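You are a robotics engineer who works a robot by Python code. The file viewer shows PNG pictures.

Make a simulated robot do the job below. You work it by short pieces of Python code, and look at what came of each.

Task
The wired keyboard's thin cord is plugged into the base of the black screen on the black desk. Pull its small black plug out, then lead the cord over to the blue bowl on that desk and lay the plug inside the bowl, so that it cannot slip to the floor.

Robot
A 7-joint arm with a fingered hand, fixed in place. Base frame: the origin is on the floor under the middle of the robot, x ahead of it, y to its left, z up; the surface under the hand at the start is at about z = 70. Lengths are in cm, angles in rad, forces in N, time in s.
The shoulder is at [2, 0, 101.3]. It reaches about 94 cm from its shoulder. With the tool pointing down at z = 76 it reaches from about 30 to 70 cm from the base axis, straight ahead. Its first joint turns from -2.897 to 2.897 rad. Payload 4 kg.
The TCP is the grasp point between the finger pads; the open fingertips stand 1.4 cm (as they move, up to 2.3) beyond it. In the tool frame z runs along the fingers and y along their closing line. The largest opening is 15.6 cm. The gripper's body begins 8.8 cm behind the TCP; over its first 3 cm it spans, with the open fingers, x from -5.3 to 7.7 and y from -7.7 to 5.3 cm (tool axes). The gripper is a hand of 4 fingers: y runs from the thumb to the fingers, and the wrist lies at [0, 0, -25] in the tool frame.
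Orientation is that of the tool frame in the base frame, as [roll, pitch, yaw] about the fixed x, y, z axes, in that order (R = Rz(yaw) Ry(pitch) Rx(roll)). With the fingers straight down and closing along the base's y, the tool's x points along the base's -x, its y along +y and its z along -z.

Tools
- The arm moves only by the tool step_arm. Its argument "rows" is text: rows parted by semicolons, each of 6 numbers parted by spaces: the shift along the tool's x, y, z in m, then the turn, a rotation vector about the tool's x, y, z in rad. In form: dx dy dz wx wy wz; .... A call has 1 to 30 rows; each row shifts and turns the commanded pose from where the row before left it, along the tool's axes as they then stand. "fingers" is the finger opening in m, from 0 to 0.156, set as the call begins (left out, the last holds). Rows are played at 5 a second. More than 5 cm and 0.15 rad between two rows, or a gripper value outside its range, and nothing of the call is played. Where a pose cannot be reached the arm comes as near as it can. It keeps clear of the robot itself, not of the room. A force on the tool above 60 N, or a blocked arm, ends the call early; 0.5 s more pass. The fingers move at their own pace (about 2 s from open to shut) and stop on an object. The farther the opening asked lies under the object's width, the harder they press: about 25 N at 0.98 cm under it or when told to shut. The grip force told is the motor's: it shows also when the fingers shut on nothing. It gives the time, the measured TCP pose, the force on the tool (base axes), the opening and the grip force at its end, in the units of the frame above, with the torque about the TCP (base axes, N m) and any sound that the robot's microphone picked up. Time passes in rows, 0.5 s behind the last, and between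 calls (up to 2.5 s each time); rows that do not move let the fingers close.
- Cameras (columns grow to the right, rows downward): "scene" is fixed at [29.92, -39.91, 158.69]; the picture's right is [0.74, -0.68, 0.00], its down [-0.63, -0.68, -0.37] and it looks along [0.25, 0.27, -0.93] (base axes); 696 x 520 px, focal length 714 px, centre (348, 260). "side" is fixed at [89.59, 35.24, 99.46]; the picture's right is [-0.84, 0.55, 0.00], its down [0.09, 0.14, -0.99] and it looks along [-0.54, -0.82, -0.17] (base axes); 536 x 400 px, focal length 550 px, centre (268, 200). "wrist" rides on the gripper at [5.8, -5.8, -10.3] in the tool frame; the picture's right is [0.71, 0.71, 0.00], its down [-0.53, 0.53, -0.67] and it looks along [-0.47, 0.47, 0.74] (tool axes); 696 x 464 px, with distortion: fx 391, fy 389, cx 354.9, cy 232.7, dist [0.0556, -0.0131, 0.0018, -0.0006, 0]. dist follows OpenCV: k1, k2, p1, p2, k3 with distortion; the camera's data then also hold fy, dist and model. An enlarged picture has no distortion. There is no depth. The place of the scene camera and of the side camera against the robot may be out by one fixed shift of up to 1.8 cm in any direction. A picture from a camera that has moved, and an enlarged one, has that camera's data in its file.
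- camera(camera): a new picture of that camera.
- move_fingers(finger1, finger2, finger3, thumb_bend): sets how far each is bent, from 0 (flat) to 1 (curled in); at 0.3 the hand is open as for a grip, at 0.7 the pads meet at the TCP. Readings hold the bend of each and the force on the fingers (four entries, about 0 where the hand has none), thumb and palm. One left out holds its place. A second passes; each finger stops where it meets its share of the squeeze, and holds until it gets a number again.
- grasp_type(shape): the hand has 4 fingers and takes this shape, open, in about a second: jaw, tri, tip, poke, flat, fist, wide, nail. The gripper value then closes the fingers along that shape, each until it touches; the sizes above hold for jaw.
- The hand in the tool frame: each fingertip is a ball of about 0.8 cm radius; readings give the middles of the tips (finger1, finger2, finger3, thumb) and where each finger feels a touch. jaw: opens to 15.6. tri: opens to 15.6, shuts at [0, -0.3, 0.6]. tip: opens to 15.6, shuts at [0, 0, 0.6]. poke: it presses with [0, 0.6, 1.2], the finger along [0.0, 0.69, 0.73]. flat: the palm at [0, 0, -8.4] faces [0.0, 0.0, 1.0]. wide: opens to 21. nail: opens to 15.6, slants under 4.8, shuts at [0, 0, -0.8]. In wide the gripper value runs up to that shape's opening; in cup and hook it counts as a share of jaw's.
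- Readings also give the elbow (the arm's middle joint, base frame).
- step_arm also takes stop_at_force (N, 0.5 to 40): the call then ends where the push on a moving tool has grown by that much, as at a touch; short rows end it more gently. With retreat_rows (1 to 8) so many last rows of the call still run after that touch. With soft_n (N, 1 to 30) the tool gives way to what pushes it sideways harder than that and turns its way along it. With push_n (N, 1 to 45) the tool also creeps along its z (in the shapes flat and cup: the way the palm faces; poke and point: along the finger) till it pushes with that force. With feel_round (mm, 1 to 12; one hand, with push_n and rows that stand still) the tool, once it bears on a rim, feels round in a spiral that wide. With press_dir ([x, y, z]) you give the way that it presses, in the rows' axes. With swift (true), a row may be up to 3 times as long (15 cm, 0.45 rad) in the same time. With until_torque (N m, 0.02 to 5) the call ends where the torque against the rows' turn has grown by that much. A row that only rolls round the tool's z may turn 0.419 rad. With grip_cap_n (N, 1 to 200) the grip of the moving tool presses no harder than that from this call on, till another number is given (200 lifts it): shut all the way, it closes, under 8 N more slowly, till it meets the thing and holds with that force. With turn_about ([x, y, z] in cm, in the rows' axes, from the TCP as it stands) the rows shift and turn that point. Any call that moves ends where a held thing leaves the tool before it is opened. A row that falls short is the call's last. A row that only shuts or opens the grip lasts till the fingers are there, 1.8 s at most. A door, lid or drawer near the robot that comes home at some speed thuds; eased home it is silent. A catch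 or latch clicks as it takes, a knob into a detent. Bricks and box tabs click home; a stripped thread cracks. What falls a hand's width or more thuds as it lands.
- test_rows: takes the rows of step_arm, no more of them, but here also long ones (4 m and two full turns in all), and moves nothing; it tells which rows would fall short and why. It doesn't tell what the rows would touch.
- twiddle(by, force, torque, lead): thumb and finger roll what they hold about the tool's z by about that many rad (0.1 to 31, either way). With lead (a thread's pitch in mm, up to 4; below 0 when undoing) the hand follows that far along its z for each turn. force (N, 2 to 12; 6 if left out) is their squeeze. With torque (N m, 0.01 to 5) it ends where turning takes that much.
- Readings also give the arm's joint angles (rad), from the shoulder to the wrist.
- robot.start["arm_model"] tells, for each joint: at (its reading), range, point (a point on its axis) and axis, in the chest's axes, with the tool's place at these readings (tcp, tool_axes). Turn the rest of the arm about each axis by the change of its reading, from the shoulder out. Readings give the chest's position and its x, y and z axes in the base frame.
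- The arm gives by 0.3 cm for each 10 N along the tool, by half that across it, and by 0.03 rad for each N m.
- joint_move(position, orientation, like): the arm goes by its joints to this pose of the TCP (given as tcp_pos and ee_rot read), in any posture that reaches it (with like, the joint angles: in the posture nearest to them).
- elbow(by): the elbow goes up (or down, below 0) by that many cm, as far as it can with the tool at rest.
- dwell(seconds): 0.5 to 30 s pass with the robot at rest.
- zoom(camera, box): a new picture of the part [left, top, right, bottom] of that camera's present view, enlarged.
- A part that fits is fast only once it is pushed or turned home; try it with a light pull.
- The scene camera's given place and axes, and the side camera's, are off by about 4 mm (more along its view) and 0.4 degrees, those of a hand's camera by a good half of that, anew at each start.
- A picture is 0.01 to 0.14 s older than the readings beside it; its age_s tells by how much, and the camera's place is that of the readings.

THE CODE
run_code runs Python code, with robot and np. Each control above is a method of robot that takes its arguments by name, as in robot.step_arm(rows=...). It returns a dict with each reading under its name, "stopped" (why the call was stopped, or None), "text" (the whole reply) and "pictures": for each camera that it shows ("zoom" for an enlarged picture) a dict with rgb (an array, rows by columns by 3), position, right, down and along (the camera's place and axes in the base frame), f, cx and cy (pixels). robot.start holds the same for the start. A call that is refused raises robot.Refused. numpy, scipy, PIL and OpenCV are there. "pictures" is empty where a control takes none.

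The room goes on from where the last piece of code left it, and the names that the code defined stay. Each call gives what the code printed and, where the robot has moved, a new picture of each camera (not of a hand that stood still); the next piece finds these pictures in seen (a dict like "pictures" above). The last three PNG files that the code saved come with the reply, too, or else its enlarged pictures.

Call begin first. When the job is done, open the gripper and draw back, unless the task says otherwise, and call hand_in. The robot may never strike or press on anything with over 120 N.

Request:
begin()

```text
The code runs in /workdir/runs/start0.
time_s: 0.0
tcp_pos: [46.7, -3.8, 101.37]
ee_rot: [-3.141, 0.001, -3.139]
force: [0.1, -0.2, -0.5]
moment: [0.0, 0.0, 0.0]
opening: 15.6
finger_force: 0.1
shape: jaw
bend: [0.3, 0.3, 0.3, 0.3]
finger forces: [0.0, 0.1, 0.0, 0.1, 0.0, 0.0]
fingertips: [[8.56, 0.04, 0.56], [-0.08, 8.59, 0.55], [-8.55, 0.0, 0.62], [-0.03, -8.58, 0.56]]
joint angles: [2.119, -0.784, 1.482, 1.689, -2.361, -1.548, 0.876]
elbow: [16.99, 17.47, 124.63]
chest position: [-0.03, -0.1, 101.37]
chest axes: [[1.0, 0.0, 0.0], [0.0, 1.0, 0.0], [0.0, 0.0, 1.0]]
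at 0 s; pictures: scene, wrist, side
```

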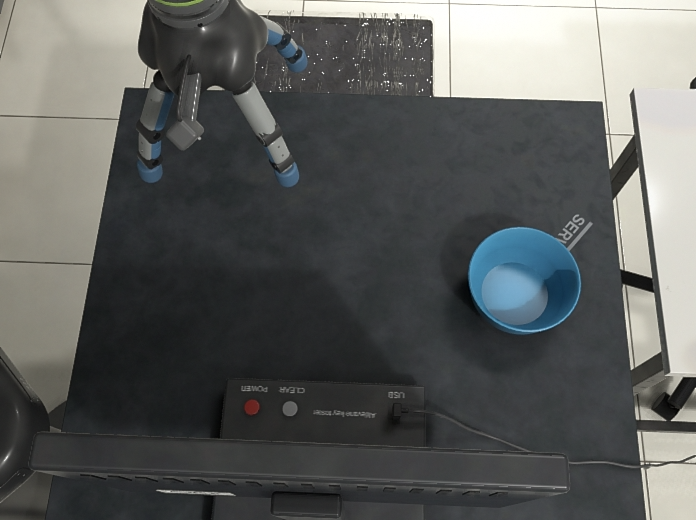

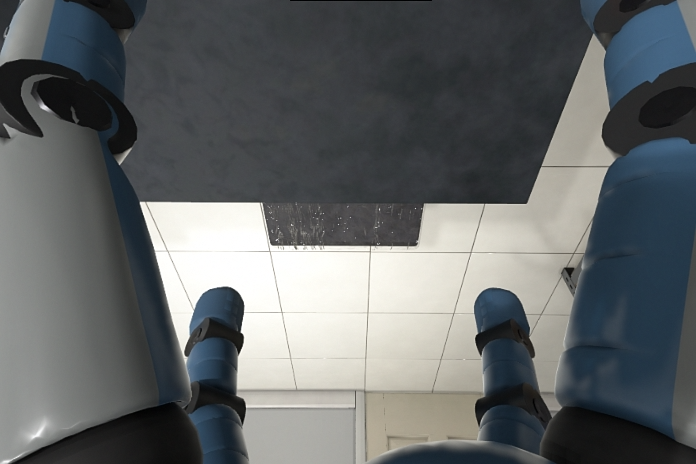

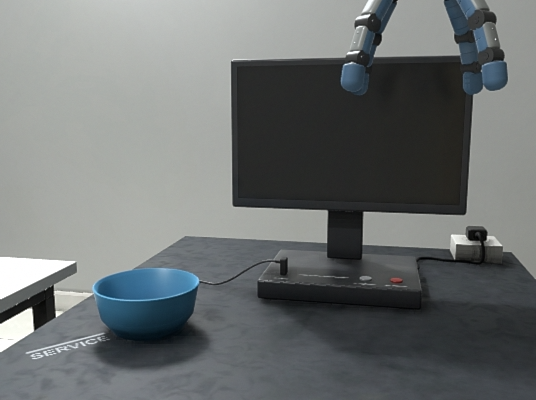

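```python
import numpy as np, json
from PIL import Image
print({k:v for k,v in robot.start.items() if k not in('pictures','text')})
for c,p in robot.start['pictures'].items():
    print(c,{k:v for k,v in p.items() if k!='rgb'})
z1=robot.zoom(camera='scene',box=[350,370,466,457])
z2=robot.zoom(camera='side',box=[240,235,330,302])
z3=robot.zoom(camera='scene',box=[400,300,696,520])
```

```text
{'stopped': None, 'time_s': 0.0, 'tcp_pos': [46.7, -3.8, 101.37], 'ee_rot': [-3.141, 0.001, -3.139], 'force': [0.1, -0.2, -0.5], 'moment': [0.0, 0.0, 0.0], 'opening': 15.6, 'finger_force': 0.1, 'shape': 'jaw', 'bend': [0.3, 0.3, 0.3, 0.3], 'finger forces': [0.0, 0.1, 0.0, 0.1, 0.0, 0.0], 'fingertips': [[8.56, 0.04, 0.56], [-0.08, 8.59, 0.55], [-8.55, 0.0, 0.62], [-0.03, -8.58, 0.56]], 'joint angles': [2.119, -0.784, 1.482, 1.689, -2.361, -1.548, 0.876], 'elbow': [16.99, 17.47, 124.63], 'chest position': [-0.03, -0.1, 101.37], 'chest axes': [[1.0, 0.0, 0.0], [0.0, 1.0, 0.0], [0.0, 0.0, 1.0]], 'arm_model': {'at': [2.11813, -0.78348, 1.48213, 1.68948, -2.36126, -1.54793, 0.87616], 'range': [[-2.86234, 2.86234], [-1.46608, 2.05949], [-2.56563, 2.56563], [0.03491, 2.56563], [-2.86234, 2.86234], [-2.00713, 0.95993], [-3.00197, 3.00197]], 'point': [[2.0, 0.0, -16.47], [2.0, 0.0, 0.0], [5.59, 5.89, 6.92], [17.01, 17.5, 23.3], [27.69, 12.02, 25.7], [46.74, -3.81, 25.16], [46.74, -3.81, 18.16]], 'axis': [[0.0, 0.0, -1.0], [0.854, -0.5203, 0.0], [0.3673, 0.6027, 0.7084], [0.4428, 0.5565, -0.703], [0.7687, -0.6392, -0.0218], [-0.6394, -0.7689, -0.0005], [0.0011, -0.0003, -1.0]], 'slides': [False, False, False, False, False, False, False], 'tcp': [46.76, -3.82, 0.12], 'tool_axes': [[-1.0, -0.001, -0.0011], [-0.001, 1.0, -0.0003], [0.0011, -0.0003, -1.0]]}}
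scene {'position': array([ 29.92, -39.91, 158.69]), 'right': array([ 0.7362, -0.6768,  0.    ]), 'down': array([-0.6292, -0.6844, -0.3684]), 'along': array([ 0.2493,  0.2712, -0.9297]), 'f': 714.3, 'cx': 348.0, 'cy': 260.0, 'age_s': 0.071}
wrist {'position': array([ 40.86,  -9.76, 111.74]), 'right': array([-0.7084,  0.7058, -0.0011]), 'down': array([0.5242, 0.5271, 0.6689]), 'along': array([ 0.4726,  0.4733, -0.7434]), 'f': 391.0, 'cx': 354.9, 'cy': 232.7, 'fy': 389.0, 'dist': array([ 0.0556, -0.0131,  0.0018, -0.0006,  0.    ]), 'model': 'radial', 'age_s': 0.075}
side {'position': array([89.59, 35.24, 99.46]), 'right': array([-0.8361,  0.5486,  0.    ]), 'down': array([ 0.0905,  0.138 , -0.9863]), 'along': array([-0.5411, -0.8246, -0.165 ]), 'f': 549.5, 'cx': 268.0, 'cy': 200.0, 'age_s': 0.076}
at 0 s; pictures: 002_zoom.png, 003_zoom.png, 004_zoom.png
```

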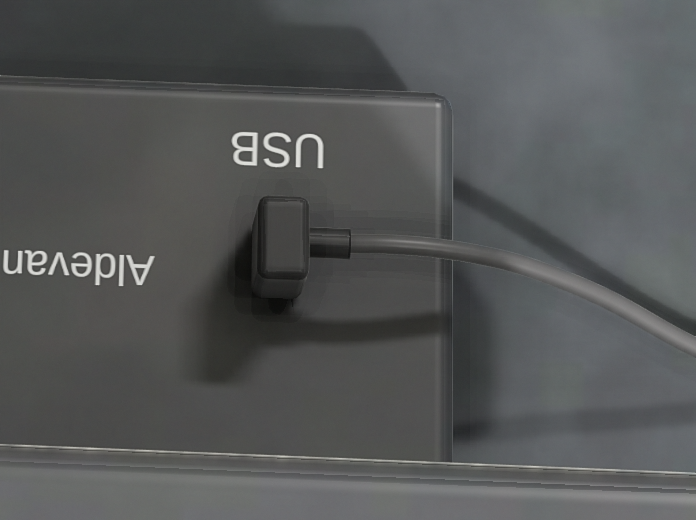

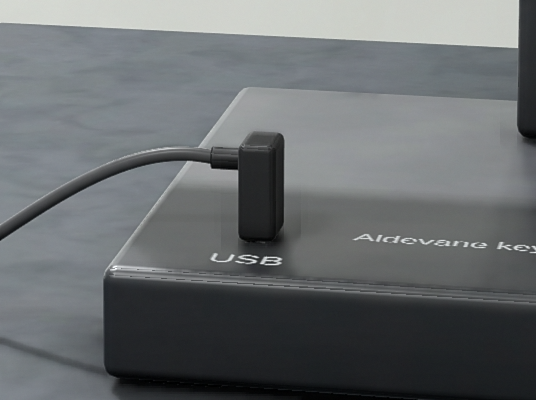

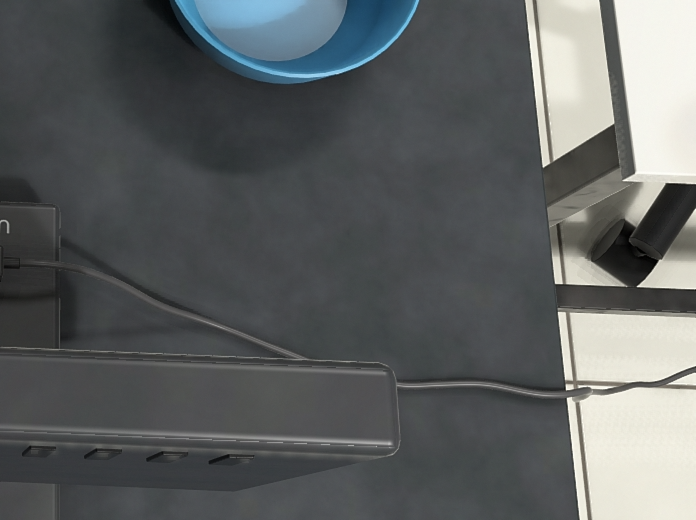

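```python
import cv2
from scipy.spatial.transform import Rotation as Rot
def ray(p,u,v):
    if 'dist' in p and p.get('dist') is not None and np.any(p['dist']):
        K=np.array([[p['f'],0,p['cx']],[0,p.get('fy',p['f']),p['cy']],[0,0,1.]])
        x,y=cv2.undistortPoints(np.array([[[u,v]]],float),K,np.array(p['dist']))[0,0]
    else:
        x=(u-p['cx'])/p['f']; y=(v-p['cy'])/p.get('fy',p['f'])
    d=x*np.array(p['right'])+y*np.array(p['down'])+np.array(p['along'])
    return np.array(p['position'],float),d/np.linalg.norm(d)
def tri(*rs):
    A=np.zeros((3,3));b=np.zeros(3)
    for o,d in rs:
        M=np.eye(3)-np.outer(d,d);A+=M;b+=M@o
    x=np.linalg.solve(A,b)
    return x,[round(float(np.linalg.norm((np.eye(3)-np.outer(d,d))@(x-o))),2) for o,d in rs]
def atz(r,z):
    o,d=r;return o+d*(z-o[2])/d[2]
def proj(p,X):
    X=np.array(X,float)-np.array(p['position'])
    x=X@np.array(p['right']);y=X@np.array(p['down']);z=X@np.array(p['along'])
    x/=z;y/=z
    if p.get('dist') is not None and np.any(p.get('dist')):
        k1,k2,p1,p2,k3=p['dist'];r2=x*x+y*y;s=1+k1*r2+k2*r2*r2
        x,y=x*s+2*p1*x*y+p2*(r2+2*x*x),y*s+p1*(r2+2*y*y)+2*p2*x*y
    return np.array([p['f']*x+p['cx'],p.get('fy',p['f'])*y+p['cy']])
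np.set_printoptions(precision=2,suppress=True)
S=robot.start['pictures']['scene'];D=robot.start['pictures']['side']
Z1=z1['pictures']['zoom'];Z2=z2['pictures']['zoom']
print({k:v for k,v in Z1.items() if k!='rgb'})
print('plug top',tri(ray(Z1,283,236),ray(Z2,262,135)))
print('relief end',tri(ray(Z1,350,243),ray(Z2,212,157)))
print('base corner',tri(ray(Z1,448,97),ray(Z2,108,270)))
print('power',tri(ray(S,252,407),ray(D,397,279)))
print('clear',tri(ray(S,290,408),ray(D,365,278)))
print('screen top R',tri(ray(S,567,455),ray(D,232,60)))
print('screen top L',tri(ray(S,36,433),ray(D,472,55)))
print('bowl rim c',tri(ray(S,524.5,280),ray(D,146,283)))
for z in (69,70,71):
    print(z,[atz(ray(S,*q),z) for q in [(125,88),(602,101),(640,464),(515,293)]])
```

```text
{'position': array([ 29.92, -39.91, 158.69]), 'right': array([ 0.74, -0.68,  0.  ]), 'down': array([-0.63, -0.68, -0.37]), 'along': array([ 0.25,  0.27, -0.93]), 'f': 4269.6, 'cx': -10.6, 'cy': -657.5, 'age_s': 0.071}
plug top (array([ 42.95, -32.8 ,  76.7 ]), [0.82, 0.82])
relief end (array([ 43.91, -33.72,  76.05]), [0.82, 0.82])
base corner (array([ 47.71, -32.83,  73.92]), [0.85, 0.85])
power (array([ 31.02, -20.66,  74.25]), [0.92, 0.92])
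clear (array([ 34.3 , -23.87,  74.17]), [0.81, 0.81])
screen top R (array([ 44.34, -45.69, 107.44]), [0.71, 0.71])
screen top L (array([ 18.18, -19.05, 107.03]), [0.58, 0.58])
bowl rim c (array([ 65.29, -32.28,  76.86]), [0.64, 0.64])
69 [array([48.15, 29.12, 69.  ]), array([ 98.81, -20.56,  69.  ]), array([ 62.03, -57.32,  69.  ]), array([ 67.09, -32.2 ,  69.  ])]
70 [array([47.95, 28.35, 70.  ]), array([ 98.05, -20.78,  70.  ]), array([ 61.68, -57.13,  70.  ]), array([ 66.68, -32.29,  70.  ])]
71 [array([47.75, 27.58, 71.  ]), array([ 97.28, -20.99,  71.  ]), array([ 61.32, -56.94,  71.  ]), array([ 66.26, -32.38,  71.  ])]
at 0 s; pictures: none, as the robot has not moved
```

```python
def pose(r):
    return np.array(r['tcp_pos'],float),Rot.from_euler('xyz',r['ee_rot']).as_matrix()
def tips(r):
    p,R=pose(r);return [p+R@np.array(t) for t in r['fingertips']]
for t in tips(robot.start): print(t,proj(S,t),proj(D,t))
za=robot.zoom(camera='scene',box=[120,30,340,195])
zb=robot.zoom(camera='side',box=[330,0,520,142])
from PIL import ImageDraw
def mark(p,pts,name,gain=1.0):
    im=Image.fromarray(np.clip(p['rgb']*gain,0,255).astype(np.uint8));d=ImageDraw.Draw(im)
    for X in pts:
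        u,v=proj(p,X);d.line([u-6,v,u+6,v],fill=(255,0,0));d.line([u,v-6,u,v+6],fill=(255,0,0))
    im.save(name)
mark(za['pictures']['zoom'],tips(robot.start),'a.png');mark(zb['pictures']['zoom'],tips(robot.start),'b.png')
```

```text
[ 38.14  -3.78 100.8 ] [147.86 166.76] [466.58  95.57]
[ 46.76   4.79 100.81] [166.12  57.65] [486.45  92.36]
[ 55.25  -3.78 100.76] [288.73  62.73] [347.43  93.74]
[ 46.75 -12.38 100.82] [279.92 171.5 ] [353.59  95.93]
at 0 s; pictures: a.png, b.png
```

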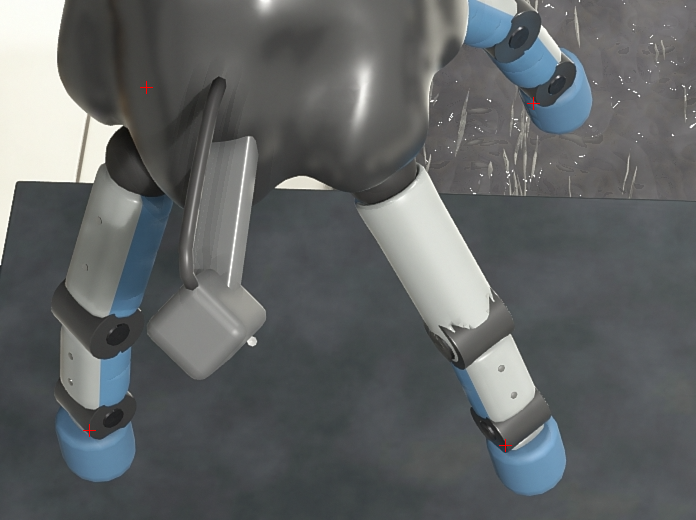

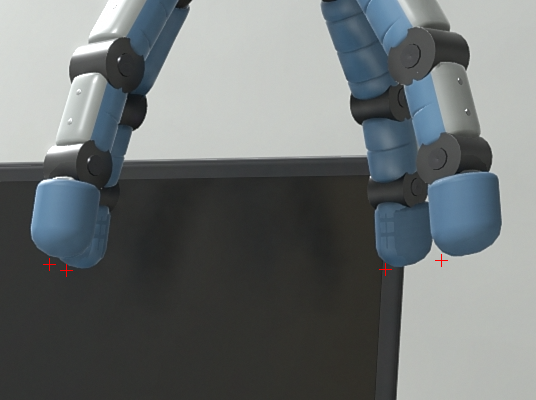

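```python
U=np.array([26.16,-26.64,0.]);U/=np.linalg.norm(U);N=np.array([-U[1],U[0],0.]);Z=np.array([0,0,1.])
print(U,N)
last=robot.start
def rows_to(p0,R0,p1,R1,ds=2.0,da=0.1):
    rv=Rot.from_matrix(R0.T@R1).as_rotvec()
    n=int(max(1,np.ceil(np.linalg.norm(p1-p0)/ds),np.ceil(np.linalg.norm(rv)/da)))
    out=[];R=R0.copy()
    for i in range(n):
        d=R.T@((p1-p0)/n)/100
        out.append(list(d)+list(rv/n));R=R@Rot.from_rotvec(rv/n).as_matrix()
    return out
def fmt(rows): return '; '.join(' '.join('%.5f'%x for x in r) for r in rows)
def show(r):
    print({k:r.get(k) for k in ['stopped','time_s','tcp_pos','ee_rot','force','moment','opening','finger_force','finger forces','elbow','joint angles']})
cmd=[np.array(last['tcp_pos']),pose(last)[1]]
def go(p1,R1=None,ds=2.0,da=0.1,test=False,**kw):
    global last,cmd
    p0,R0=cmd
    p1=np.array(p1,float)
    if R1 is None:R1=R0
    rows=rows_to(p0,R0,p1,R1,ds,da)
    if test:
        print(robot.test_rows(rows=fmt(rows[:30]))['text']);return
    for i in range(0,len(rows),30):
        last=robot.step_arm(rows=fmt(rows[i:i+30]),**kw)
        if last['stopped']:
            cmd=list(pose(last));show(last);print(last['text']);return last
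    cmd=[p1,R1];show(last);return last
def Rtool(tilt=0,yaw=0):
    # y toward the screen, x along U; tilt>0 leans the wrist away from the screen
    R=np.column_stack([U,-N,-Z])
    return Rot.from_rotvec(Z*yaw).as_matrix()@Rot.from_rotvec(-U*tilt).as_matrix()@R
print(Rtool(0.3), np.linalg.det(Rtool(0.3)))
go([54,-14,98],Rtool(0),test=True)
```

```text
[ 0.7  -0.71  0.  ] [0.71 0.7  0.  ]
[[ 0.7  -0.68 -0.21]
 [-0.71 -0.67 -0.21]
 [ 0.    0.3  -0.96]] 0.9999999999999999
every row is in reach
fingertips at the last pose, as now bent (base frame): [[60.1, -20.2, 97.5], [47.9, -20.1, 97.5], [48.0, -7.9, 97.5], [60.2, -8.0, 97.5]]
at 0 s; pictures: scene, wrist, side
```

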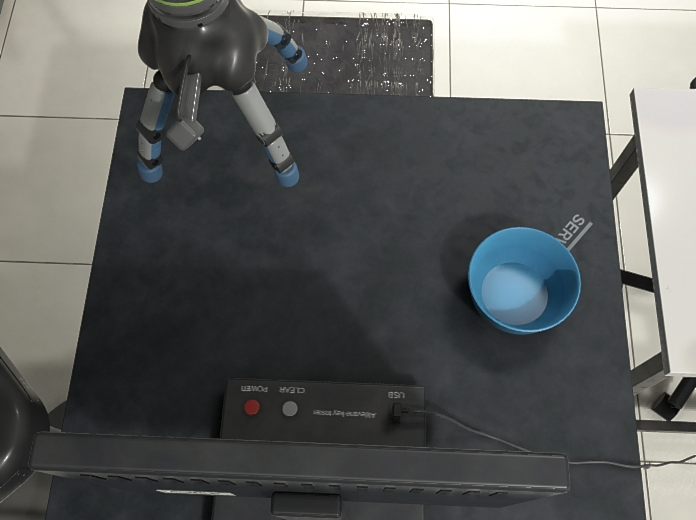

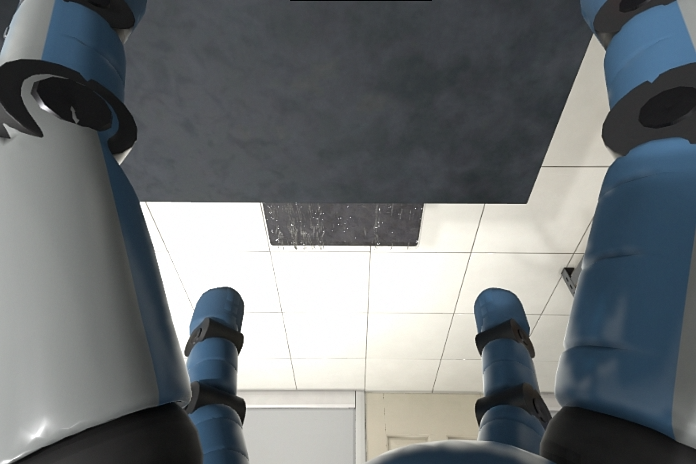

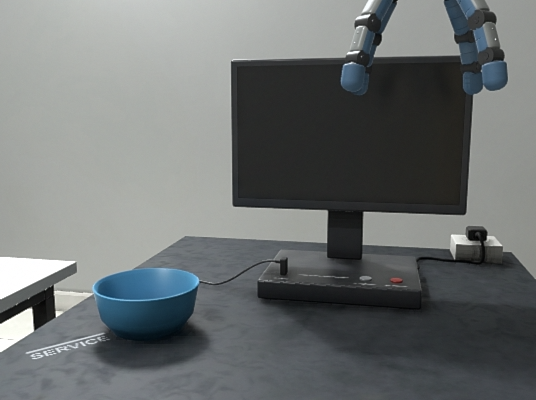

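```python
r=go([54,-14,98],Rtool(0))
```

```text
{'stopped': None, 'time_s': 5.4, 'tcp_pos': [54.07, -14.13, 98.02], 'ee_rot': [-3.141, -0.001, -0.792], 'force': [0.2, -0.9, 0.3], 'moment': [-0.01, -0.03, -0.02], 'opening': 15.6, 'finger_force': 0.1, 'finger forces': [0.0, 0.0, 0.0, 0.0, 0.0, 0.0], 'elbow': [25.1, 8.06, 123.41], 'joint angles': [2.655, -0.792, 1.892, 1.374, -2.396, -1.489, -1.497]}
at 5 s; pictures: scene, wrist, side
```

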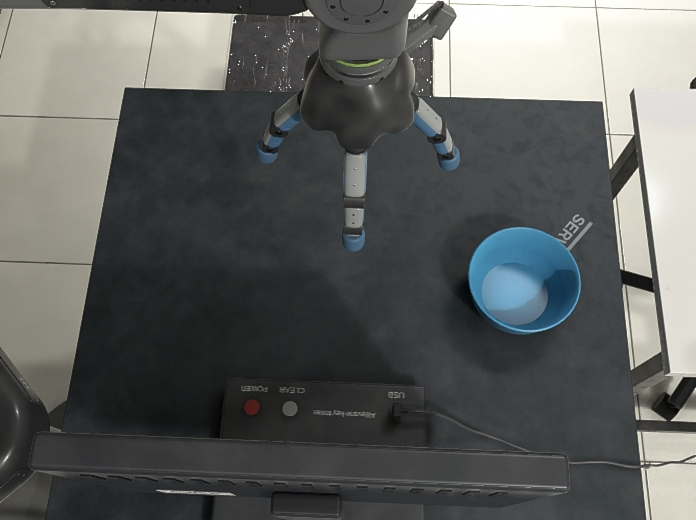

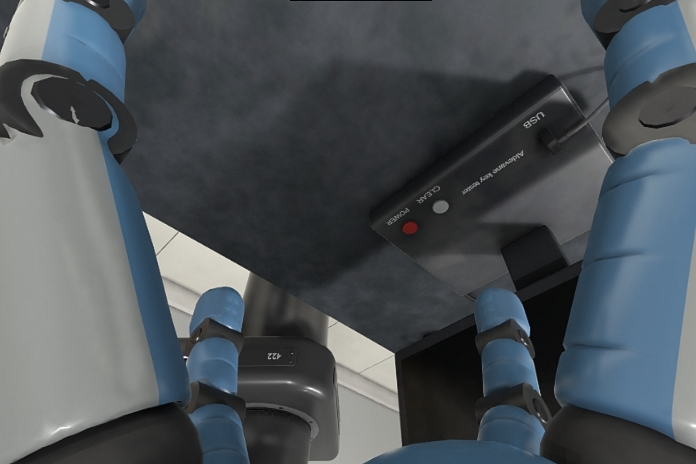

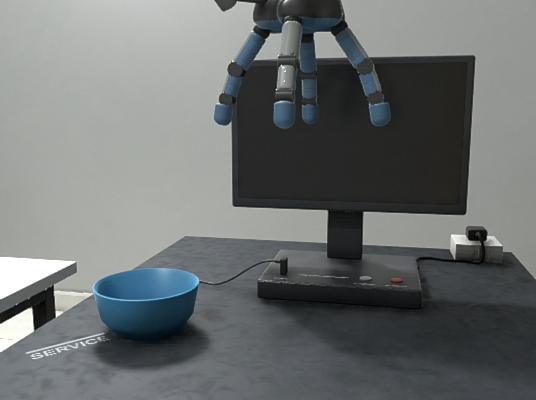

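```python
W1=seen['wrist'];S1=seen['scene'];D1=seen['side'];r1=last
zw1=robot.zoom(camera='wrist',box=[490,70,640,170])['pictures']['zoom']
last=robot.grasp_type(shape='tip');print(last['fingertips'])
r=go([55,-20,90],Rtool(0),fingers=0.04);print(r['fingertips'],r['bend'])
```

```text
[[10.84, 0.04, -0.61], [-0.08, 8.59, 0.55], [-10.76, -0.04, -0.63], [-0.03, -8.58, 0.56]]
{'stopped': None, 'time_s': 8.1, 'tcp_pos': [55.15, -20.3, 90.09], 'ee_rot': [-3.141, -0.001, -0.792], 'force': [-0.3, 0.5, 0.4], 'moment': [-0.03, -0.02, 0.0], 'opening': 5.99, 'finger_force': 0.1, 'finger forces': [0.0, 0.0, 0.0, 0.0, 0.0, 0.0], 'elbow': [28.9, 5.01, 118.96], 'joint angles': [2.827, -0.948, 1.957, 1.354, -2.271, -1.395, -1.628]}
[[11.0, -0.04, -0.73], [0.02, 3.27, 0.72], [-10.99, 0.03, -0.71], [0.04, -4.48, 0.67]] [0.08, 0.57, 0.08, 0.51]
at 8 s; pictures: scene, wrist, side, 011_zoom.png
```

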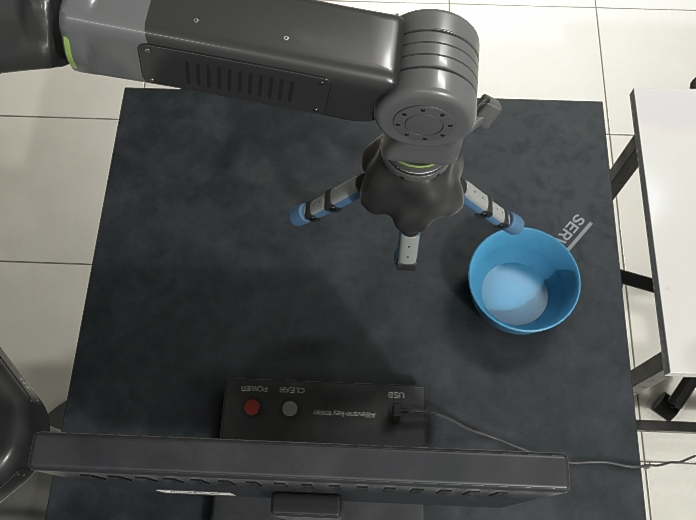

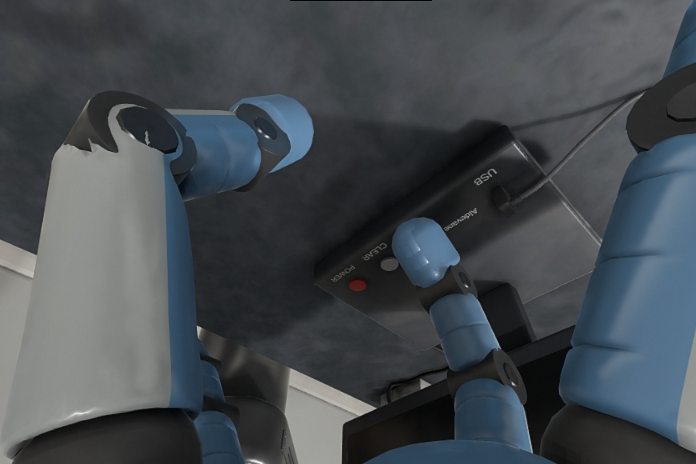

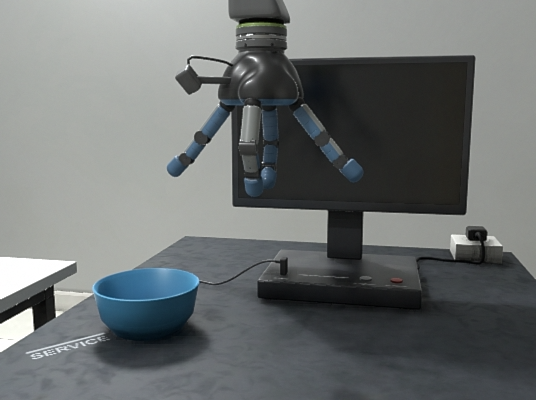

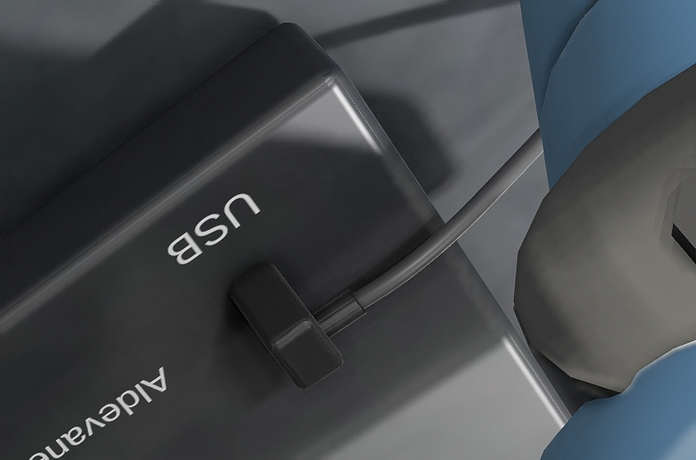

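```python
last=robot.dwell(seconds=1);show(last);print(last['fingertips'],last['bend'])
r2=last
W2=robot.camera(camera='wrist')['pictures']['wrist']
zw2=robot.zoom(camera='wrist',box=[440,130,590,230])['pictures']['zoom']
for p in (zw1,zw2): print({k:v for k,v in p.items() if k!='rgb'})
zs=robot.zoom(camera='side',box=[200,90,350,202])['pictures']['zoom']
```

```text
{'stopped': None, 'time_s': 9.5, 'tcp_pos': [55.14, -20.26, 90.08], 'ee_rot': [-3.141, -0.001, -0.792], 'force': [-0.5, 0.8, -0.3], 'moment': [-0.01, -0.01, -0.01], 'opening': 3.97, 'finger_force': 0.1, 'finger forces': [0.0, 0.0, 0.0, 0.0, 0.1, 0.0], 'elbow': [28.9, 5.01, 118.96], 'joint angles': [2.826, -0.948, 1.957, 1.356, -2.271, -1.395, -1.628]}
[[11.4, 0.02, -1.18], [0.06, 2.8, 0.63], [-11.42, -0.01, -1.09], [0.01, -2.84, 0.54]] [0.03, 0.6, 0.03, 0.59]
{'position': array([ 62.25, -14.11, 108.27]), 'right': array([-0.01, -1.  , -0.  ]), 'down': array([-0.74,  0.  ,  0.67]), 'along': array([-0.67,  0.  , -0.74]), 'f': 1801.6, 'cx': -601.0, 'cy': 744.7, 'age_s': 0.084}
{'position': array([ 63.27, -20.46, 100.38]), 'right': array([-0.01, -1.  ,  0.  ]), 'down': array([-0.74,  0.01,  0.67]), 'along': array([-0.67,  0.  , -0.74]), 'f': 1795.9, 'cx': -377.6, 'cy': 472.1, 'age_s': 0.09}
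at 10 s; pictures: scene, wrist, side, 017_zoom.png, 018_zoom.png
```

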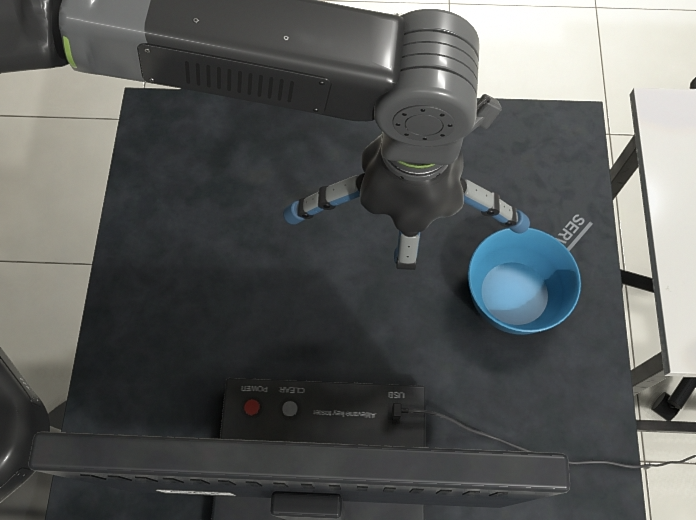

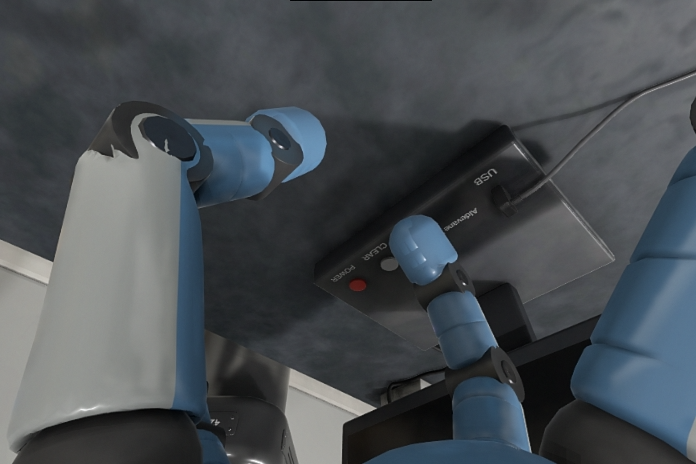

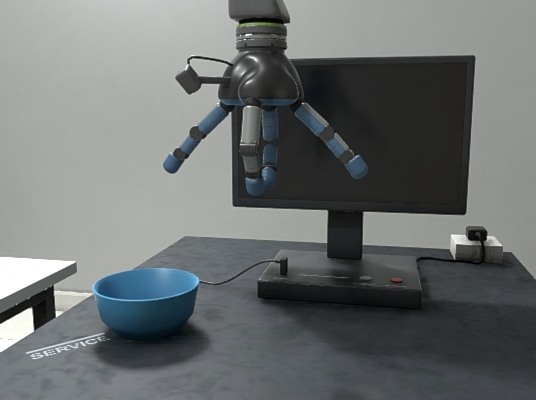

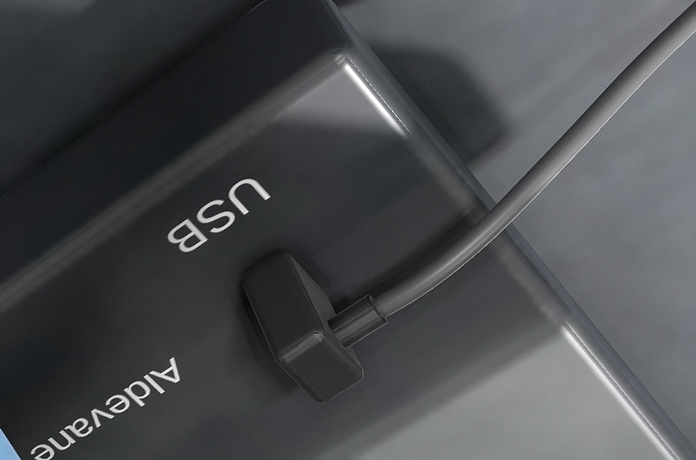

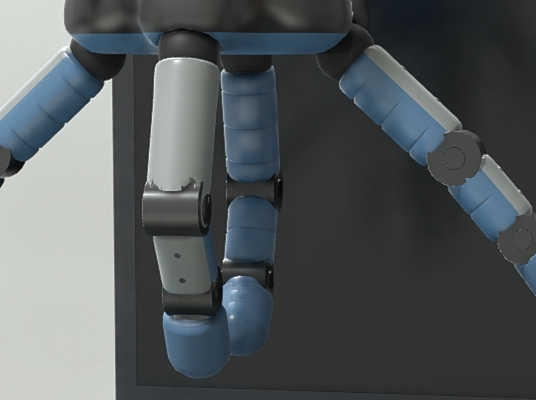

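```python
from scipy.optimize import least_squares
print('top',tri(ray(zw1,308,354),ray(zw2,321,367)))
print('relief',tri(ray(zw1,357,303),ray(zw2,378,309)))
print('corner',tri(ray(zw1,333,72),ray(zw2,343,55)))
print('S letter',tri(ray(zw1,213,229),ray(zw2,217,216)))
print('power',tri(ray(W1,410,228),ray(W2,357,286)))
obs={'top':[('w',zw1,308,354),('w',zw2,321,367),('s',Z1,283,236),('d',Z2,262,135)],
'relief':[('w',zw1,357,303),('w',zw2,378,309),('s',Z1,350,243),('d',Z2,212,157)],
'S':[('w',zw1,213,229),('w',zw2,217,216),('s',Z1,278,149),('d',Z2,246,260)],
'corner':[('w',zw1,333,72),('w',zw2,343,55),('s',Z1,441,101),('d',Z2,113,268)],
'power':[('w',W1,410,228),('w',W2,357,286),('s',S,252,407),('d',D,397,279)]}
names=list(obs)
def shifted(p,s):
    q=dict(p);q['position']=np.array(p['position'])+s;return q
def res(x):
    out=[]
    for i,n in enumerate(names):
        X=x[6+3*i:9+3*i]
        for k,p,u,v in obs[n]:
            s={'w':np.zeros(3),'s':x[:3],'d':x[3:6]}[k]
            o,d=ray(shifted(p,s),u,v);out+=list(np.cross(d,X-o))
    out+=list(x[:6]*0.03)
    return np.array(out)
x0=np.r_[np.zeros(6),np.tile([43,-33,76.],len(names))]
sol=least_squares(res,x0);print(sol.x[:6],np.abs(sol.fun).max())
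P={n:sol.x[6+3*i:9+3*i] for i,n in enumerate(names)};print(P)
dS,dD=sol.x[:3],sol.x[3:6]
Sc,Dc=shifted(S,dS),shifted(D,dD)
tr=tri(ray(Sc,567,455),ray(Dc,232,60));tl=tri(ray(Sc,36,433),ray(Dc,472,55))
print(tr,tl,'bowl',tri(ray(Sc,524.5,280),ray(Dc,146,283)))
zt=P['top'][2]
for p,cs in ((zw1,[(272,345),(312,320),(343,363),(305,388)]),(zw2,[(278,360),(320,333),(363,375),(322,402)]),(shifted(Z1,dS),[(259,197),(309,197),(309,277),(259,277)])):
    print([np.array([(atz(ray(p,*c),zt)-P['top'])@a for a in (U,N)]) for c in cs])
print('dist to screen',(P['top']-tr[0])@N,(P['top']-tl[0])@N)
```

```text
top (array([ 43.51, -32.57,  75.62]), [0.09, 0.09])
relief (array([ 44.33, -33.53,  75.03]), [0.1, 0.1])
corner (array([ 48.32, -32.4 ,  73.21]), [0.14, 0.14])
S letter (array([ 44.96, -31.08,  73.01]), [0.11, 0.11])
power (array([ 31.71, -20.46,  73.52]), [0.07, 0.07])
[-0.16  0.73 -0.52  0.92 -0.69 -1.02] 0.113901484932029
{'top': array([ 43.57, -32.52,  75.74]), 'relief': array([ 44.46, -33.44,  75.16]), 'S': array([ 45.07, -31.01,  73.14]), 'corner': array([ 48.2 , -32.49,  73.01]), 'power': array([ 31.55, -20.49,  73.41])}
(array([ 45.07, -45.39, 106.14]), [0.01, 0.01]) (array([ 18.56, -19.1 , 106.39]), [0.34, 0.34]) bowl (array([ 65.99, -31.77,  75.92]), [0.04, 0.04])
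[array([-0.46,  0.83]), array([0.38, 0.8 ]), array([ 0.37, -0.57]), array([-0.45, -0.57])]
[array([-0.4 ,  0.58]), array([0.43, 0.59]), array([ 0.48, -0.77]), array([-0.35, -0.81])]
[array([-0.51,  0.71]), array([0.45, 0.75]), array([ 0.49, -0.77]), array([-0.46, -0.82])]
dist to screen 7.949572552835533 8.450377710247846
at 10 s; pictures: none, as the robot has not moved
```

```python
cmd=list(pose(last))
r=go([62,-22,100],Rot.from_rotvec(Z*1.1).as_matrix()@Rtool(0),fingers=0.12)
last=robot.dwell(seconds=1)
```

```text
{'stopped': None, 'time_s': 10.9, 'tcp_pos': [57.79, -20.77, 94.08], 'ee_rot': [3.138, -0.001, -0.365], 'force': [-0.2, 0.2, 0.3], 'moment': [-0.01, -0.01, 0.01], 'opening': 11.69, 'finger_force': 0.1, 'finger forces': [0.0, 0.0, 0.0, 0.0, 0.0, 0.1], 'elbow': [32.74, 4.96, 112.18], 'joint angles': [2.861, -1.23, 1.55, 1.143, -1.876, -1.726, -2.096]}
at 12 s; pictures: scene, wrist, side
```

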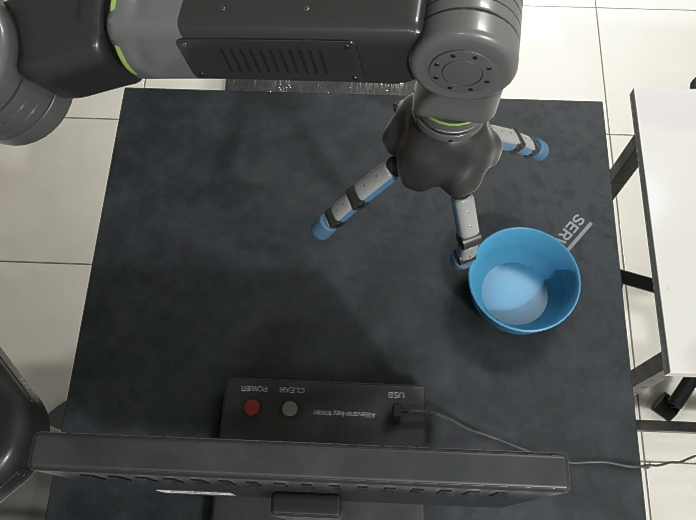

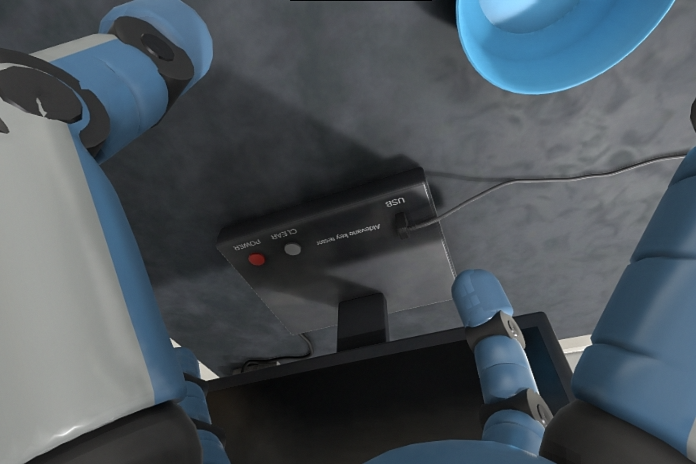

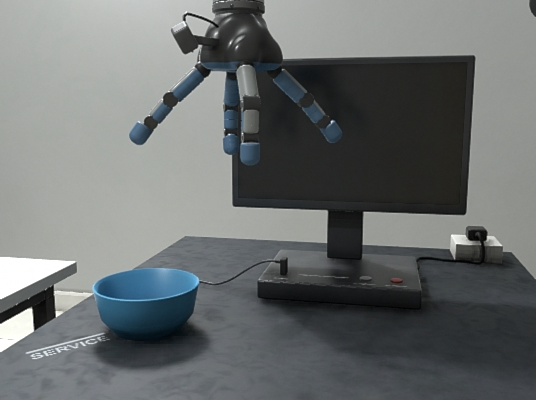

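```python
print(r['text'])
AM=robot.start['arm_model']
q0=np.array(AM['at']);PT=np.array(AM['point']);AX=np.array(AM['axis']);AX/=np.linalg.norm(AX,axis=1)[:,None]
RG=np.array(AM['range']);CH=np.array([0,0,101.3])
def fk(q):
    R=np.eye(3);t=np.zeros(3);pts=[]
    for i in range(7):
        pts.append(R@PT[i]+t+CH)
        Ri=Rot.from_rotvec(AX[i]*(q[i]-q0[i])).as_matrix()
        t=R@(PT[i]-Ri@PT[i])+t;R=R@Ri
    return R@np.array(AM['tcp'])+t+CH,R@np.array(AM['tool_axes']).T,np.array(pts)
print(fk(last['joint angles']),pose(last))
SCR=np.array([45.07,-45.39,0])
def un(X): X=np.array(X);return np.array([(X-SCR)@U,(X-SCR)@N,X[2]])
def iks(p,R,q1,seed):
    def f(x):
        q=np.r_[q1,x];a,b,_=fk(q)
        return np.r_[a-p,30*Rot.from_matrix(b.T@R).as_rotvec()]
    s=least_squares(f,np.clip(seed[1:],RG[1:,0]+1e-3,RG[1:,1]-1e-3),bounds=(RG[1:,0],RG[1:,1]))
    return np.r_[q1,s.x],np.linalg.norm(s.fun)
rng=np.random.default_rng(0)
def allik(p,R,q1s):
    for q1 in q1s:
        found=[]
        for k in range(10):
            q,e=iks(np.array(p,float),R,q1,rng.uniform(RG[:,0],RG[:,1]))
            if e<0.05 and not any(np.abs(q-g).max()<0.05 for g in found):
                found.append(q);print(q,'elbow u,n,z',un(fk(q)[2][3]))
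allik([43.55,-32.55,75.2],Rtool(0.08),[2.8,2.5,2,1.5,1,0.5,0,-0.3,-0.6,-1,-1.5,-2])
```

```text
time_s: 10.9
tcp_pos: [57.79, -20.77, 94.08]
ee_rot: [3.138, -0.001, -0.365]
force: [-0.2, 0.2, 0.3]
moment: [-0.01, -0.01, 0.01]
opening: 11.69
finger_force: 0.1
shape: tip
bend: [0.03, 0.39, 0.03, 0.4]
finger forces: [0.0, 0.0, 0.0, 0.0, 0.0, 0.1]
fingertips: [[11.51, 0.03, -1.09], [0.03, 6.77, 0.57], [-11.48, -0.08, -1.11], [-0.05, -6.78, 0.55]]
joint angles: [2.861, -1.23, 1.55, 1.143, -1.876, -1.726, -2.096]
elbow: [32.74, 4.96, 112.18]
out of reach, approached as far as the arm can: row 5 (row 5: joint 1 at its end (1 is at the shoulder); short by 0.7 cm and 0.07 rad)
joints allow a turn about the tool's z of: [5.061, -0.873]
chest position: [-0.03, -0.1, 101.37]
chest axes: [[1.0, 0.0, 0.0], [0.0, 1.0, 0.0], [0.0, 0.0, 1.0]]
(array([ 57.75, -20.82,  93.99]), array([[ 0.93, -0.36,  0.  ],
       [-0.36, -0.93, -0.  ],
       [ 0.  ,  0.  , -1.  ]]), array([[  2.  ,   0.  ,  84.83],
       [  2.  ,   0.  , 101.3 ],
       [ 10.85,   2.54, 104.57],
       [ 32.5 ,   4.88, 112.28],
       [ 42.38,  -1.72, 115.2 ],
       [ 57.75, -20.78, 119.03],
       [ 57.74, -20.79, 112.03]])) (array([ 57.78, -20.8 ,  94.04]), array([[ 0.93, -0.36,  0.  ],
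       [-0.36, -0.93, -0.  ],
       [ 0.  ,  0.  , -1.  ]]))
[ 1.    0.8   0.5   1.62  2.58 -0.89 -1.03] elbow u,n,z [-37.15  -2.39 121.71]
[ 1.    0.8   0.5   1.62 -0.57  0.89  2.12] elbow u,n,z [-37.16  -2.39 121.73]
[ 0.5   0.74 -0.17  1.62  0.05  0.81  1.71] elbow u,n,z [-38.83   7.63 122.93]
[ 0.    0.96 -0.88  1.62 -2.37 -0.97 -1.9 ] elbow u,n,z [-40.86  19.08 118.01]
[-2.   -0.87 -2.44  1.62  2.39 -0.96 -0.91] elbow u,n,z [-36.62  -5.74 120.14]
[-2.   -0.87 -2.44  1.62 -0.76  0.96  2.23] elbow u,n,z [-36.63  -5.74 120.16]
at 12 s; pictures: none, as the robot has not moved
```

```python
seed=np.array([0,0.96,-0.88,1.62,-2.37,-0.97,-1.9])
for tilt in (0.0,0.08,0.15):
  for q1 in (0.3,0.15,0,-0.15,-0.3):
    q,e=iks(np.array([43.55,-32.55,75.2]),Rtool(tilt),q1,seed);print(tilt,q,round(e,2),un(fk(q)[2][3]))
print('bowl')
def Rb(yaw,lean):
    rad=np.array([64,-31.8,0.]);rad/=np.linalg.norm(rad)
    return Rot.from_rotvec(np.cross(rad,Z)*lean).as_matrix()@Rtool(0,yaw)
for lean in (0.2,0.35):
  for q1 in (0.3,0.15,0):
    q,e=iks(np.array([66,-30.5,74]),Rb(-0.9,lean),q1,seed);print(lean,q,round(e,2),un(fk(q)[2][3]),Rb(-0.9,lean)[:,2])
print('flip')
for p in ([45,0,108],[40,5,112],[35,5,110]):
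  p=np.array(p,float)
  for qa1 in (1.6,2.0,2.4):
    qa,ea=iks(p,Rtool(0),qa1,np.array([2.119,-0.784,1.482,1.689,-2.361,-1.548,-1.5]))
    for qb1 in (-0.3,-0.5,-0.8):
        qb,eb=iks(p,Rtool(0),qb1,np.array([-0.5,0.7,-1.2,1.689,-2.361,-1.548,-1.5]))
        path=np.array([fk(qa+(qb-qa)*s)[0] for s in np.linspace(0,1,21)])
        if ea<.1 and eb<.1: print(p,qa,qb,'dev',np.linalg.norm(path-p,axis=1).max().round(1),path.min(0),path.max(0))
```

```text
0.0 [ 0.3   0.78 -0.49  1.63 -2.68 -0.84 -1.75] 0.0 [-39.44  11.57 122.02]
0.0 [ 0.15  0.86 -0.7   1.63 -2.47 -0.91 -1.88] 0.0 [-39.93  15.09 120.42]
0.0 [ 0.    0.99 -0.94  1.63 -2.23 -1.02 -2.02] 0.0 [-40.53  19.23 117.4 ]
0.0 [-0.15  1.26 -1.26  1.63 -1.88 -1.26 -2.16] 0.0 [-41.34  24.36 110.33]
0.0 [-0.3   1.61 -1.57  1.74 -1.53 -1.53 -2.21] 2.4 [-44.34  28.29 100.12]
0.08 [ 0.3   0.78 -0.44  1.62 -2.84 -0.83 -1.61] 0.0 [-39.53  11.71 122.05]
0.08 [ 0.15  0.85 -0.65  1.62 -2.62 -0.88 -1.75] 0.0 [-40.13  15.12 120.64]
0.08 [ 0.    0.96 -0.88  1.62 -2.37 -0.97 -1.9 ] 0.0 [-40.86  19.08 118.01]
0.08 [-0.15  1.18 -1.18  1.62 -2.05 -1.15 -2.06] 0.0 [-41.8   23.91 112.32]
0.08 [-0.3   1.61 -1.57  1.69 -1.6  -1.5  -2.17] 1.64 [-44.34  28.29 100.08]
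0.15 [ 0.3   0.81 -0.44  1.59 -2.86 -0.85 -1.59] 1.46 [-39.09  11.93 121.43]
0.15 [ 0.15  0.84 -0.61  1.6  -2.75 -0.87 -1.63] 0.0 [-40.22  15.21 120.67]
0.15 [ 0.    0.95 -0.84  1.6  -2.5  -0.93 -1.79] 0.0 [-41.05  19.04 118.3 ]
0.15 [-0.15  1.14 -1.12  1.6  -2.18 -1.09 -1.96] 0.0 [-42.11  23.64 113.4 ]
0.15 [-0.3   1.61 -1.57  1.65 -1.65 -1.47 -2.12] 1.03 [-44.34  28.29  99.95]
bowl
0.2 [ 0.3   1.19 -0.34  0.85 -2.77 -0.95 -0.46] 0.0 [-34.24  14.95 110.22] [ 0.18 -0.09 -0.98]
0.2 [ 0.15  1.27 -0.73  0.85 -2.34 -1.03 -0.61] 0.0 [-35.54  18.28 108.26] [ 0.18 -0.09 -0.98]
0.2 [ 0.    1.55 -1.43  0.85 -1.6  -1.3  -0.73] 0.0 [-37.12  21.73 101.4 ] [ 0.18 -0.09 -0.98]
0.35 [ 0.3   1.05 -0.26  1.12 -2.81 -0.65 -0.5 ] 0.0 [-35.64  14.53 114.27] [ 0.31 -0.15 -0.94]
0.35 [ 0.15  1.11 -0.54  1.12 -2.45 -0.71 -0.68] 0.0 [-36.97  17.92 112.94] [ 0.31 -0.15 -0.94]
0.35 [ 0.    1.23 -0.87  1.12 -2.06 -0.84 -0.82] 0.0 [-38.49  21.54 110.01] [ 0.31 -0.15 -0.94]
flip
at 12 s; pictures: none, as the robot has not moved
```

```python
for p in ([46,-2,100],[40,5,100],[35,5,100],[40,15,100]):
  p=np.array(p,float)
  for qa1 in (1.6,2.0,2.4):
    qa,ea=iks(p,Rtool(0),qa1,np.array([2.119,-0.784,1.482,1.689,-2.361,-1.548,-1.5]))
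    for qb1 in (-0.5,-0.8,-1.1,-1.4):
        qb,eb=iks(p,Rtool(0),qb1,np.array([qb1,0.7,-1.2,1.689,-2.361,-1.548,-1.5]))
        path=np.array([fk(qa+(qb-qa)*s)[0] for s in np.linspace(0,1,21)])
        if ea<.1 and eb<.1: print(p,qa,qb,'dev',np.linalg.norm(path-p,axis=1).max().round(1),path.min(0),path.max(0))
```

```text
[ 40.   5. 100.] [ 1.6  -0.64  1.33  1.95 -2.51 -1.41 -1.22] [-1.4   0.98 -1.92  1.95 -2.24 -1.63 -1.45] dev 10.5 [38.51  1.03 90.28] [ 40.     6.33 110.31]
[ 35.   5. 100.] [ 1.6  -1.02  1.09  2.1  -2.28 -1.65 -1.5 ] [-1.4   1.25 -2.12  2.1  -2.14 -1.84 -1.64] dev 15.5 [31.78 -0.49 91.2 ] [ 35.29   8.   115.14]
at 12 s; pictures: none, as the robot has not moved
```

```python
out=[]
for p in ([44,8,96],[40,8,96],[40,8,100],[36,10,100],[44,8,100]):
  p=np.array(p,float)
  A=[];B=[]
  for qa1 in np.arange(0.8,2.8,0.2):
    qa,ea=iks(p,Rtool(0),qa1,np.array([2.119,-0.784,1.482,1.689,-2.361,-1.548,-1.5]))
    if ea<.1:A.append(qa)
  for qb1 in np.arange(-2,0,0.2):
    qb,eb=iks(p,Rtool(0),qb1,np.array([qb1,0.7,-1.2,1.689,-2.361,-1.548,-1.5]))
    if eb<.1:B.append(qb)
  print(p,[a for a in A],[b for b in B])
  for qa in A:
    for qb in B:
        path=np.array([fk(qa+(qb-qa)*s)[0] for s in np.linspace(0,1,21)])
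        out.append((np.linalg.norm(path-p,axis=1).max(),p,qa,qb,path.min(0),path.max(0)))
out.sort(key=lambda t:t[0])
for o in out[:8]:print(o)
```

```text
[44.  8. 96.] [array([ 1.8 , -0.98,  1.4 ,  1.87, -2.19, -1.54, -1.35])] [array([-1.2 ,  0.29, -1.15,  1.87, -2.85, -1.17, -0.83])]
[40.  8. 96.] [array([ 1.6 , -0.75,  1.39,  2.  , -2.39, -1.37, -1.23]), array([ 1.8 , -1.33,  1.16,  2.  , -1.97, -1.82, -1.54])] [array([-1.6 ,  0.49, -1.65,  2.  , -2.62, -1.23, -1.03])]
[ 40.   8. 100.] [array([ 1.4 , -0.28,  1.44,  1.93, -2.85, -1.26, -0.83]), array([ 1.6 , -0.78,  1.3 ,  1.93, -2.39, -1.5 , -1.24]), array([ 1.8 , -1.24,  1.12,  1.93, -2.06, -1.85, -1.51])] [array([-1.6 ,  0.63, -1.79,  1.93, -2.52, -1.4 , -1.13])]
[ 36.  10. 100.] [array([ 1.  , -0.31,  1.11,  2.04, -2.85, -1.26, -0.78]), array([ 1.2 , -0.49,  1.2 ,  2.04, -2.67, -1.33, -0.95]), array([ 1.4 , -0.8 ,  1.19,  2.04, -2.41, -1.49, -1.2 ]), array([ 1.6 , -1.16,  1.09,  2.04, -2.16, -1.77, -1.43])] [array([-2.  ,  0.43, -1.96,  2.04, -2.73, -1.3 , -0.89]), array([-1.8 ,  0.7 , -1.94,  2.04, -2.49, -1.43, -1.12]), array([-1.6 ,  1.06, -2.01,  2.04, -2.23, -1.68, -1.37])]
[ 44.   8. 100.] [array([ 1.8 , -0.93,  1.35,  1.8 , -2.24, -1.61, -1.32])] [array([-1.4 ,  0.51, -1.53,  1.8 , -2.62, -1.36, -1.02])]
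(np.float64(6.182690437500197), array([ 36.,  10., 100.]), array([ 1.2 , -0.49,  1.2 ,  2.04, -2.67, -1.33, -0.95]), array([-2.  ,  0.43, -1.96,  2.04, -2.73, -1.3 , -0.89]), array([35.2 ,  9.45, 93.87]), array([ 36.  ,  11.04, 105.6 ]))
(np.float64(7.389852072952572), array([ 36.,  10., 100.]), array([ 1.  , -0.31,  1.11,  2.04, -2.85, -1.26, -0.78]), array([-2.  ,  0.43, -1.96,  2.04, -2.73, -1.3 , -0.89]), array([34.93,  9.23, 92.69]), array([ 36.  ,  10.82, 101.83]))
(np.float64(9.392871495127444), array([ 40.,   8., 100.]), array([ 1.4 , -0.28,  1.44,  1.93, -2.85, -1.26, -0.83]), array([-1.6 ,  0.63, -1.79,  1.93, -2.52, -1.4 , -1.13]), array([38.5 ,  6.15, 90.85]), array([ 40.  ,   8.27, 102.96]))
(np.float64(9.440812327030605), array([ 36.,  10., 100.]), array([ 1.2 , -0.49,  1.2 ,  2.04, -2.67, -1.33, -0.95]), array([-1.8 ,  0.7 , -1.94,  2.04, -2.49, -1.43, -1.12]), array([34.57,  8.12, 90.76]), array([ 36.  ,  10.95, 104.75]))
(np.float64(11.00579678543229), array([ 36.,  10., 100.]), array([ 1.  , -0.31,  1.11,  2.04, -2.85, -1.26, -0.78]), array([-1.8 ,  0.7 , -1.94,  2.04, -2.49, -1.43, -1.12]), array([33.8 ,  7.76, 89.32]), array([ 36.  ,  10.67, 101.2 ]))
(np.float64(11.547618909263857), array([ 36.,  10., 100.]), array([ 1.4 , -0.8 ,  1.19,  2.04, -2.41, -1.49, -1.2 ]), array([-1.6 ,  1.06, -2.01,  2.04, -2.23, -1.68, -1.37]), array([34.11,  5.81, 90.41]), array([ 36.33,  11.84, 111.41]))
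(np.float64(12.235925681482478), array([ 36.,  10., 100.]), array([ 1.4 , -0.8 ,  1.19,  2.04, -2.41, -1.49, -1.2 ]), array([-1.8 ,  0.7 , -1.94,  2.04, -2.49, -1.43, -1.12]), array([33.83,  8.56, 93.  ]), array([ 36.01,  12.19, 111.96]))
(np.float64(13.178867047848847), array([ 36.,  10., 100.]), array([ 1.4 , -0.8 ,  1.19,  2.04, -2.41, -1.49, -1.2 ]), array([-2.  ,  0.43, -1.96,  2.04, -2.73, -1.3 , -0.89]), array([33.17,  9.59, 95.46]), array([ 36.  ,  12.36, 112.84]))
at 12 s; pictures: none, as the robot has not moved
```

```python
def go(p1,R1=None,ds=2.0,da=0.1,sync=False,**kw):
    global last,cmd
    if sync: cmd=list(pose(last))
    p0,R0=cmd
    p1=np.array(p1,float)
    if R1 is None:R1=R0
    rows=rows_to(p0,R0,p1,R1,ds,da)
    for i in range(0,len(rows),30):
        last=robot.step_arm(rows=fmt(rows[i:i+30]),**kw)
        if last['stopped'] or 'out of reach' in last['text']:
            cmd=list(pose(last));print(last['text']);return last
    cmd=[p1,R1];show(last);return last
r=go([48,-4,97],Rtool(0),sync=True,fingers=0.04)
r=go([36,10,100],Rtool(0))
```

```text
{'stopped': None, 'time_s': 14.4, 'tcp_pos': [48.03, -3.91, 97.16], 'ee_rot': [-3.137, 0.003, -0.79], 'force': [0.1, -0.5, -0.4], 'moment': [0.01, 0.01, 0.0], 'opening': 4.08, 'finger_force': 0.0, 'finger forces': [0.0, 0.0, 0.0, 0.0, 0.1, 0.0], 'elbow': [22.15, 21.29, 116.27], 'joint angles': [2.204, -1.129, 1.358, 1.724, -2.04, -1.698, -1.646]}
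{'stopped': None, 'time_s': 16.9, 'tcp_pos': [35.74, 9.67, 99.91], 'ee_rot': [-3.137, 0.003, -0.79], 'force': [-0.4, -0.3, -0.1], 'moment': [0.0, 0.02, 0.01], 'opening': 4.08, 'finger_force': 0.1, 'finger forces': [0.0, 0.0, 0.0, 0.1, 0.0, 0.0], 'elbow': [5.49, 28.55, 117.16], 'joint angles': [1.569, -1.114, 1.105, 2.053, -2.192, -1.726, -1.421]}
at 17 s; pictures: scene, wrist, side
```

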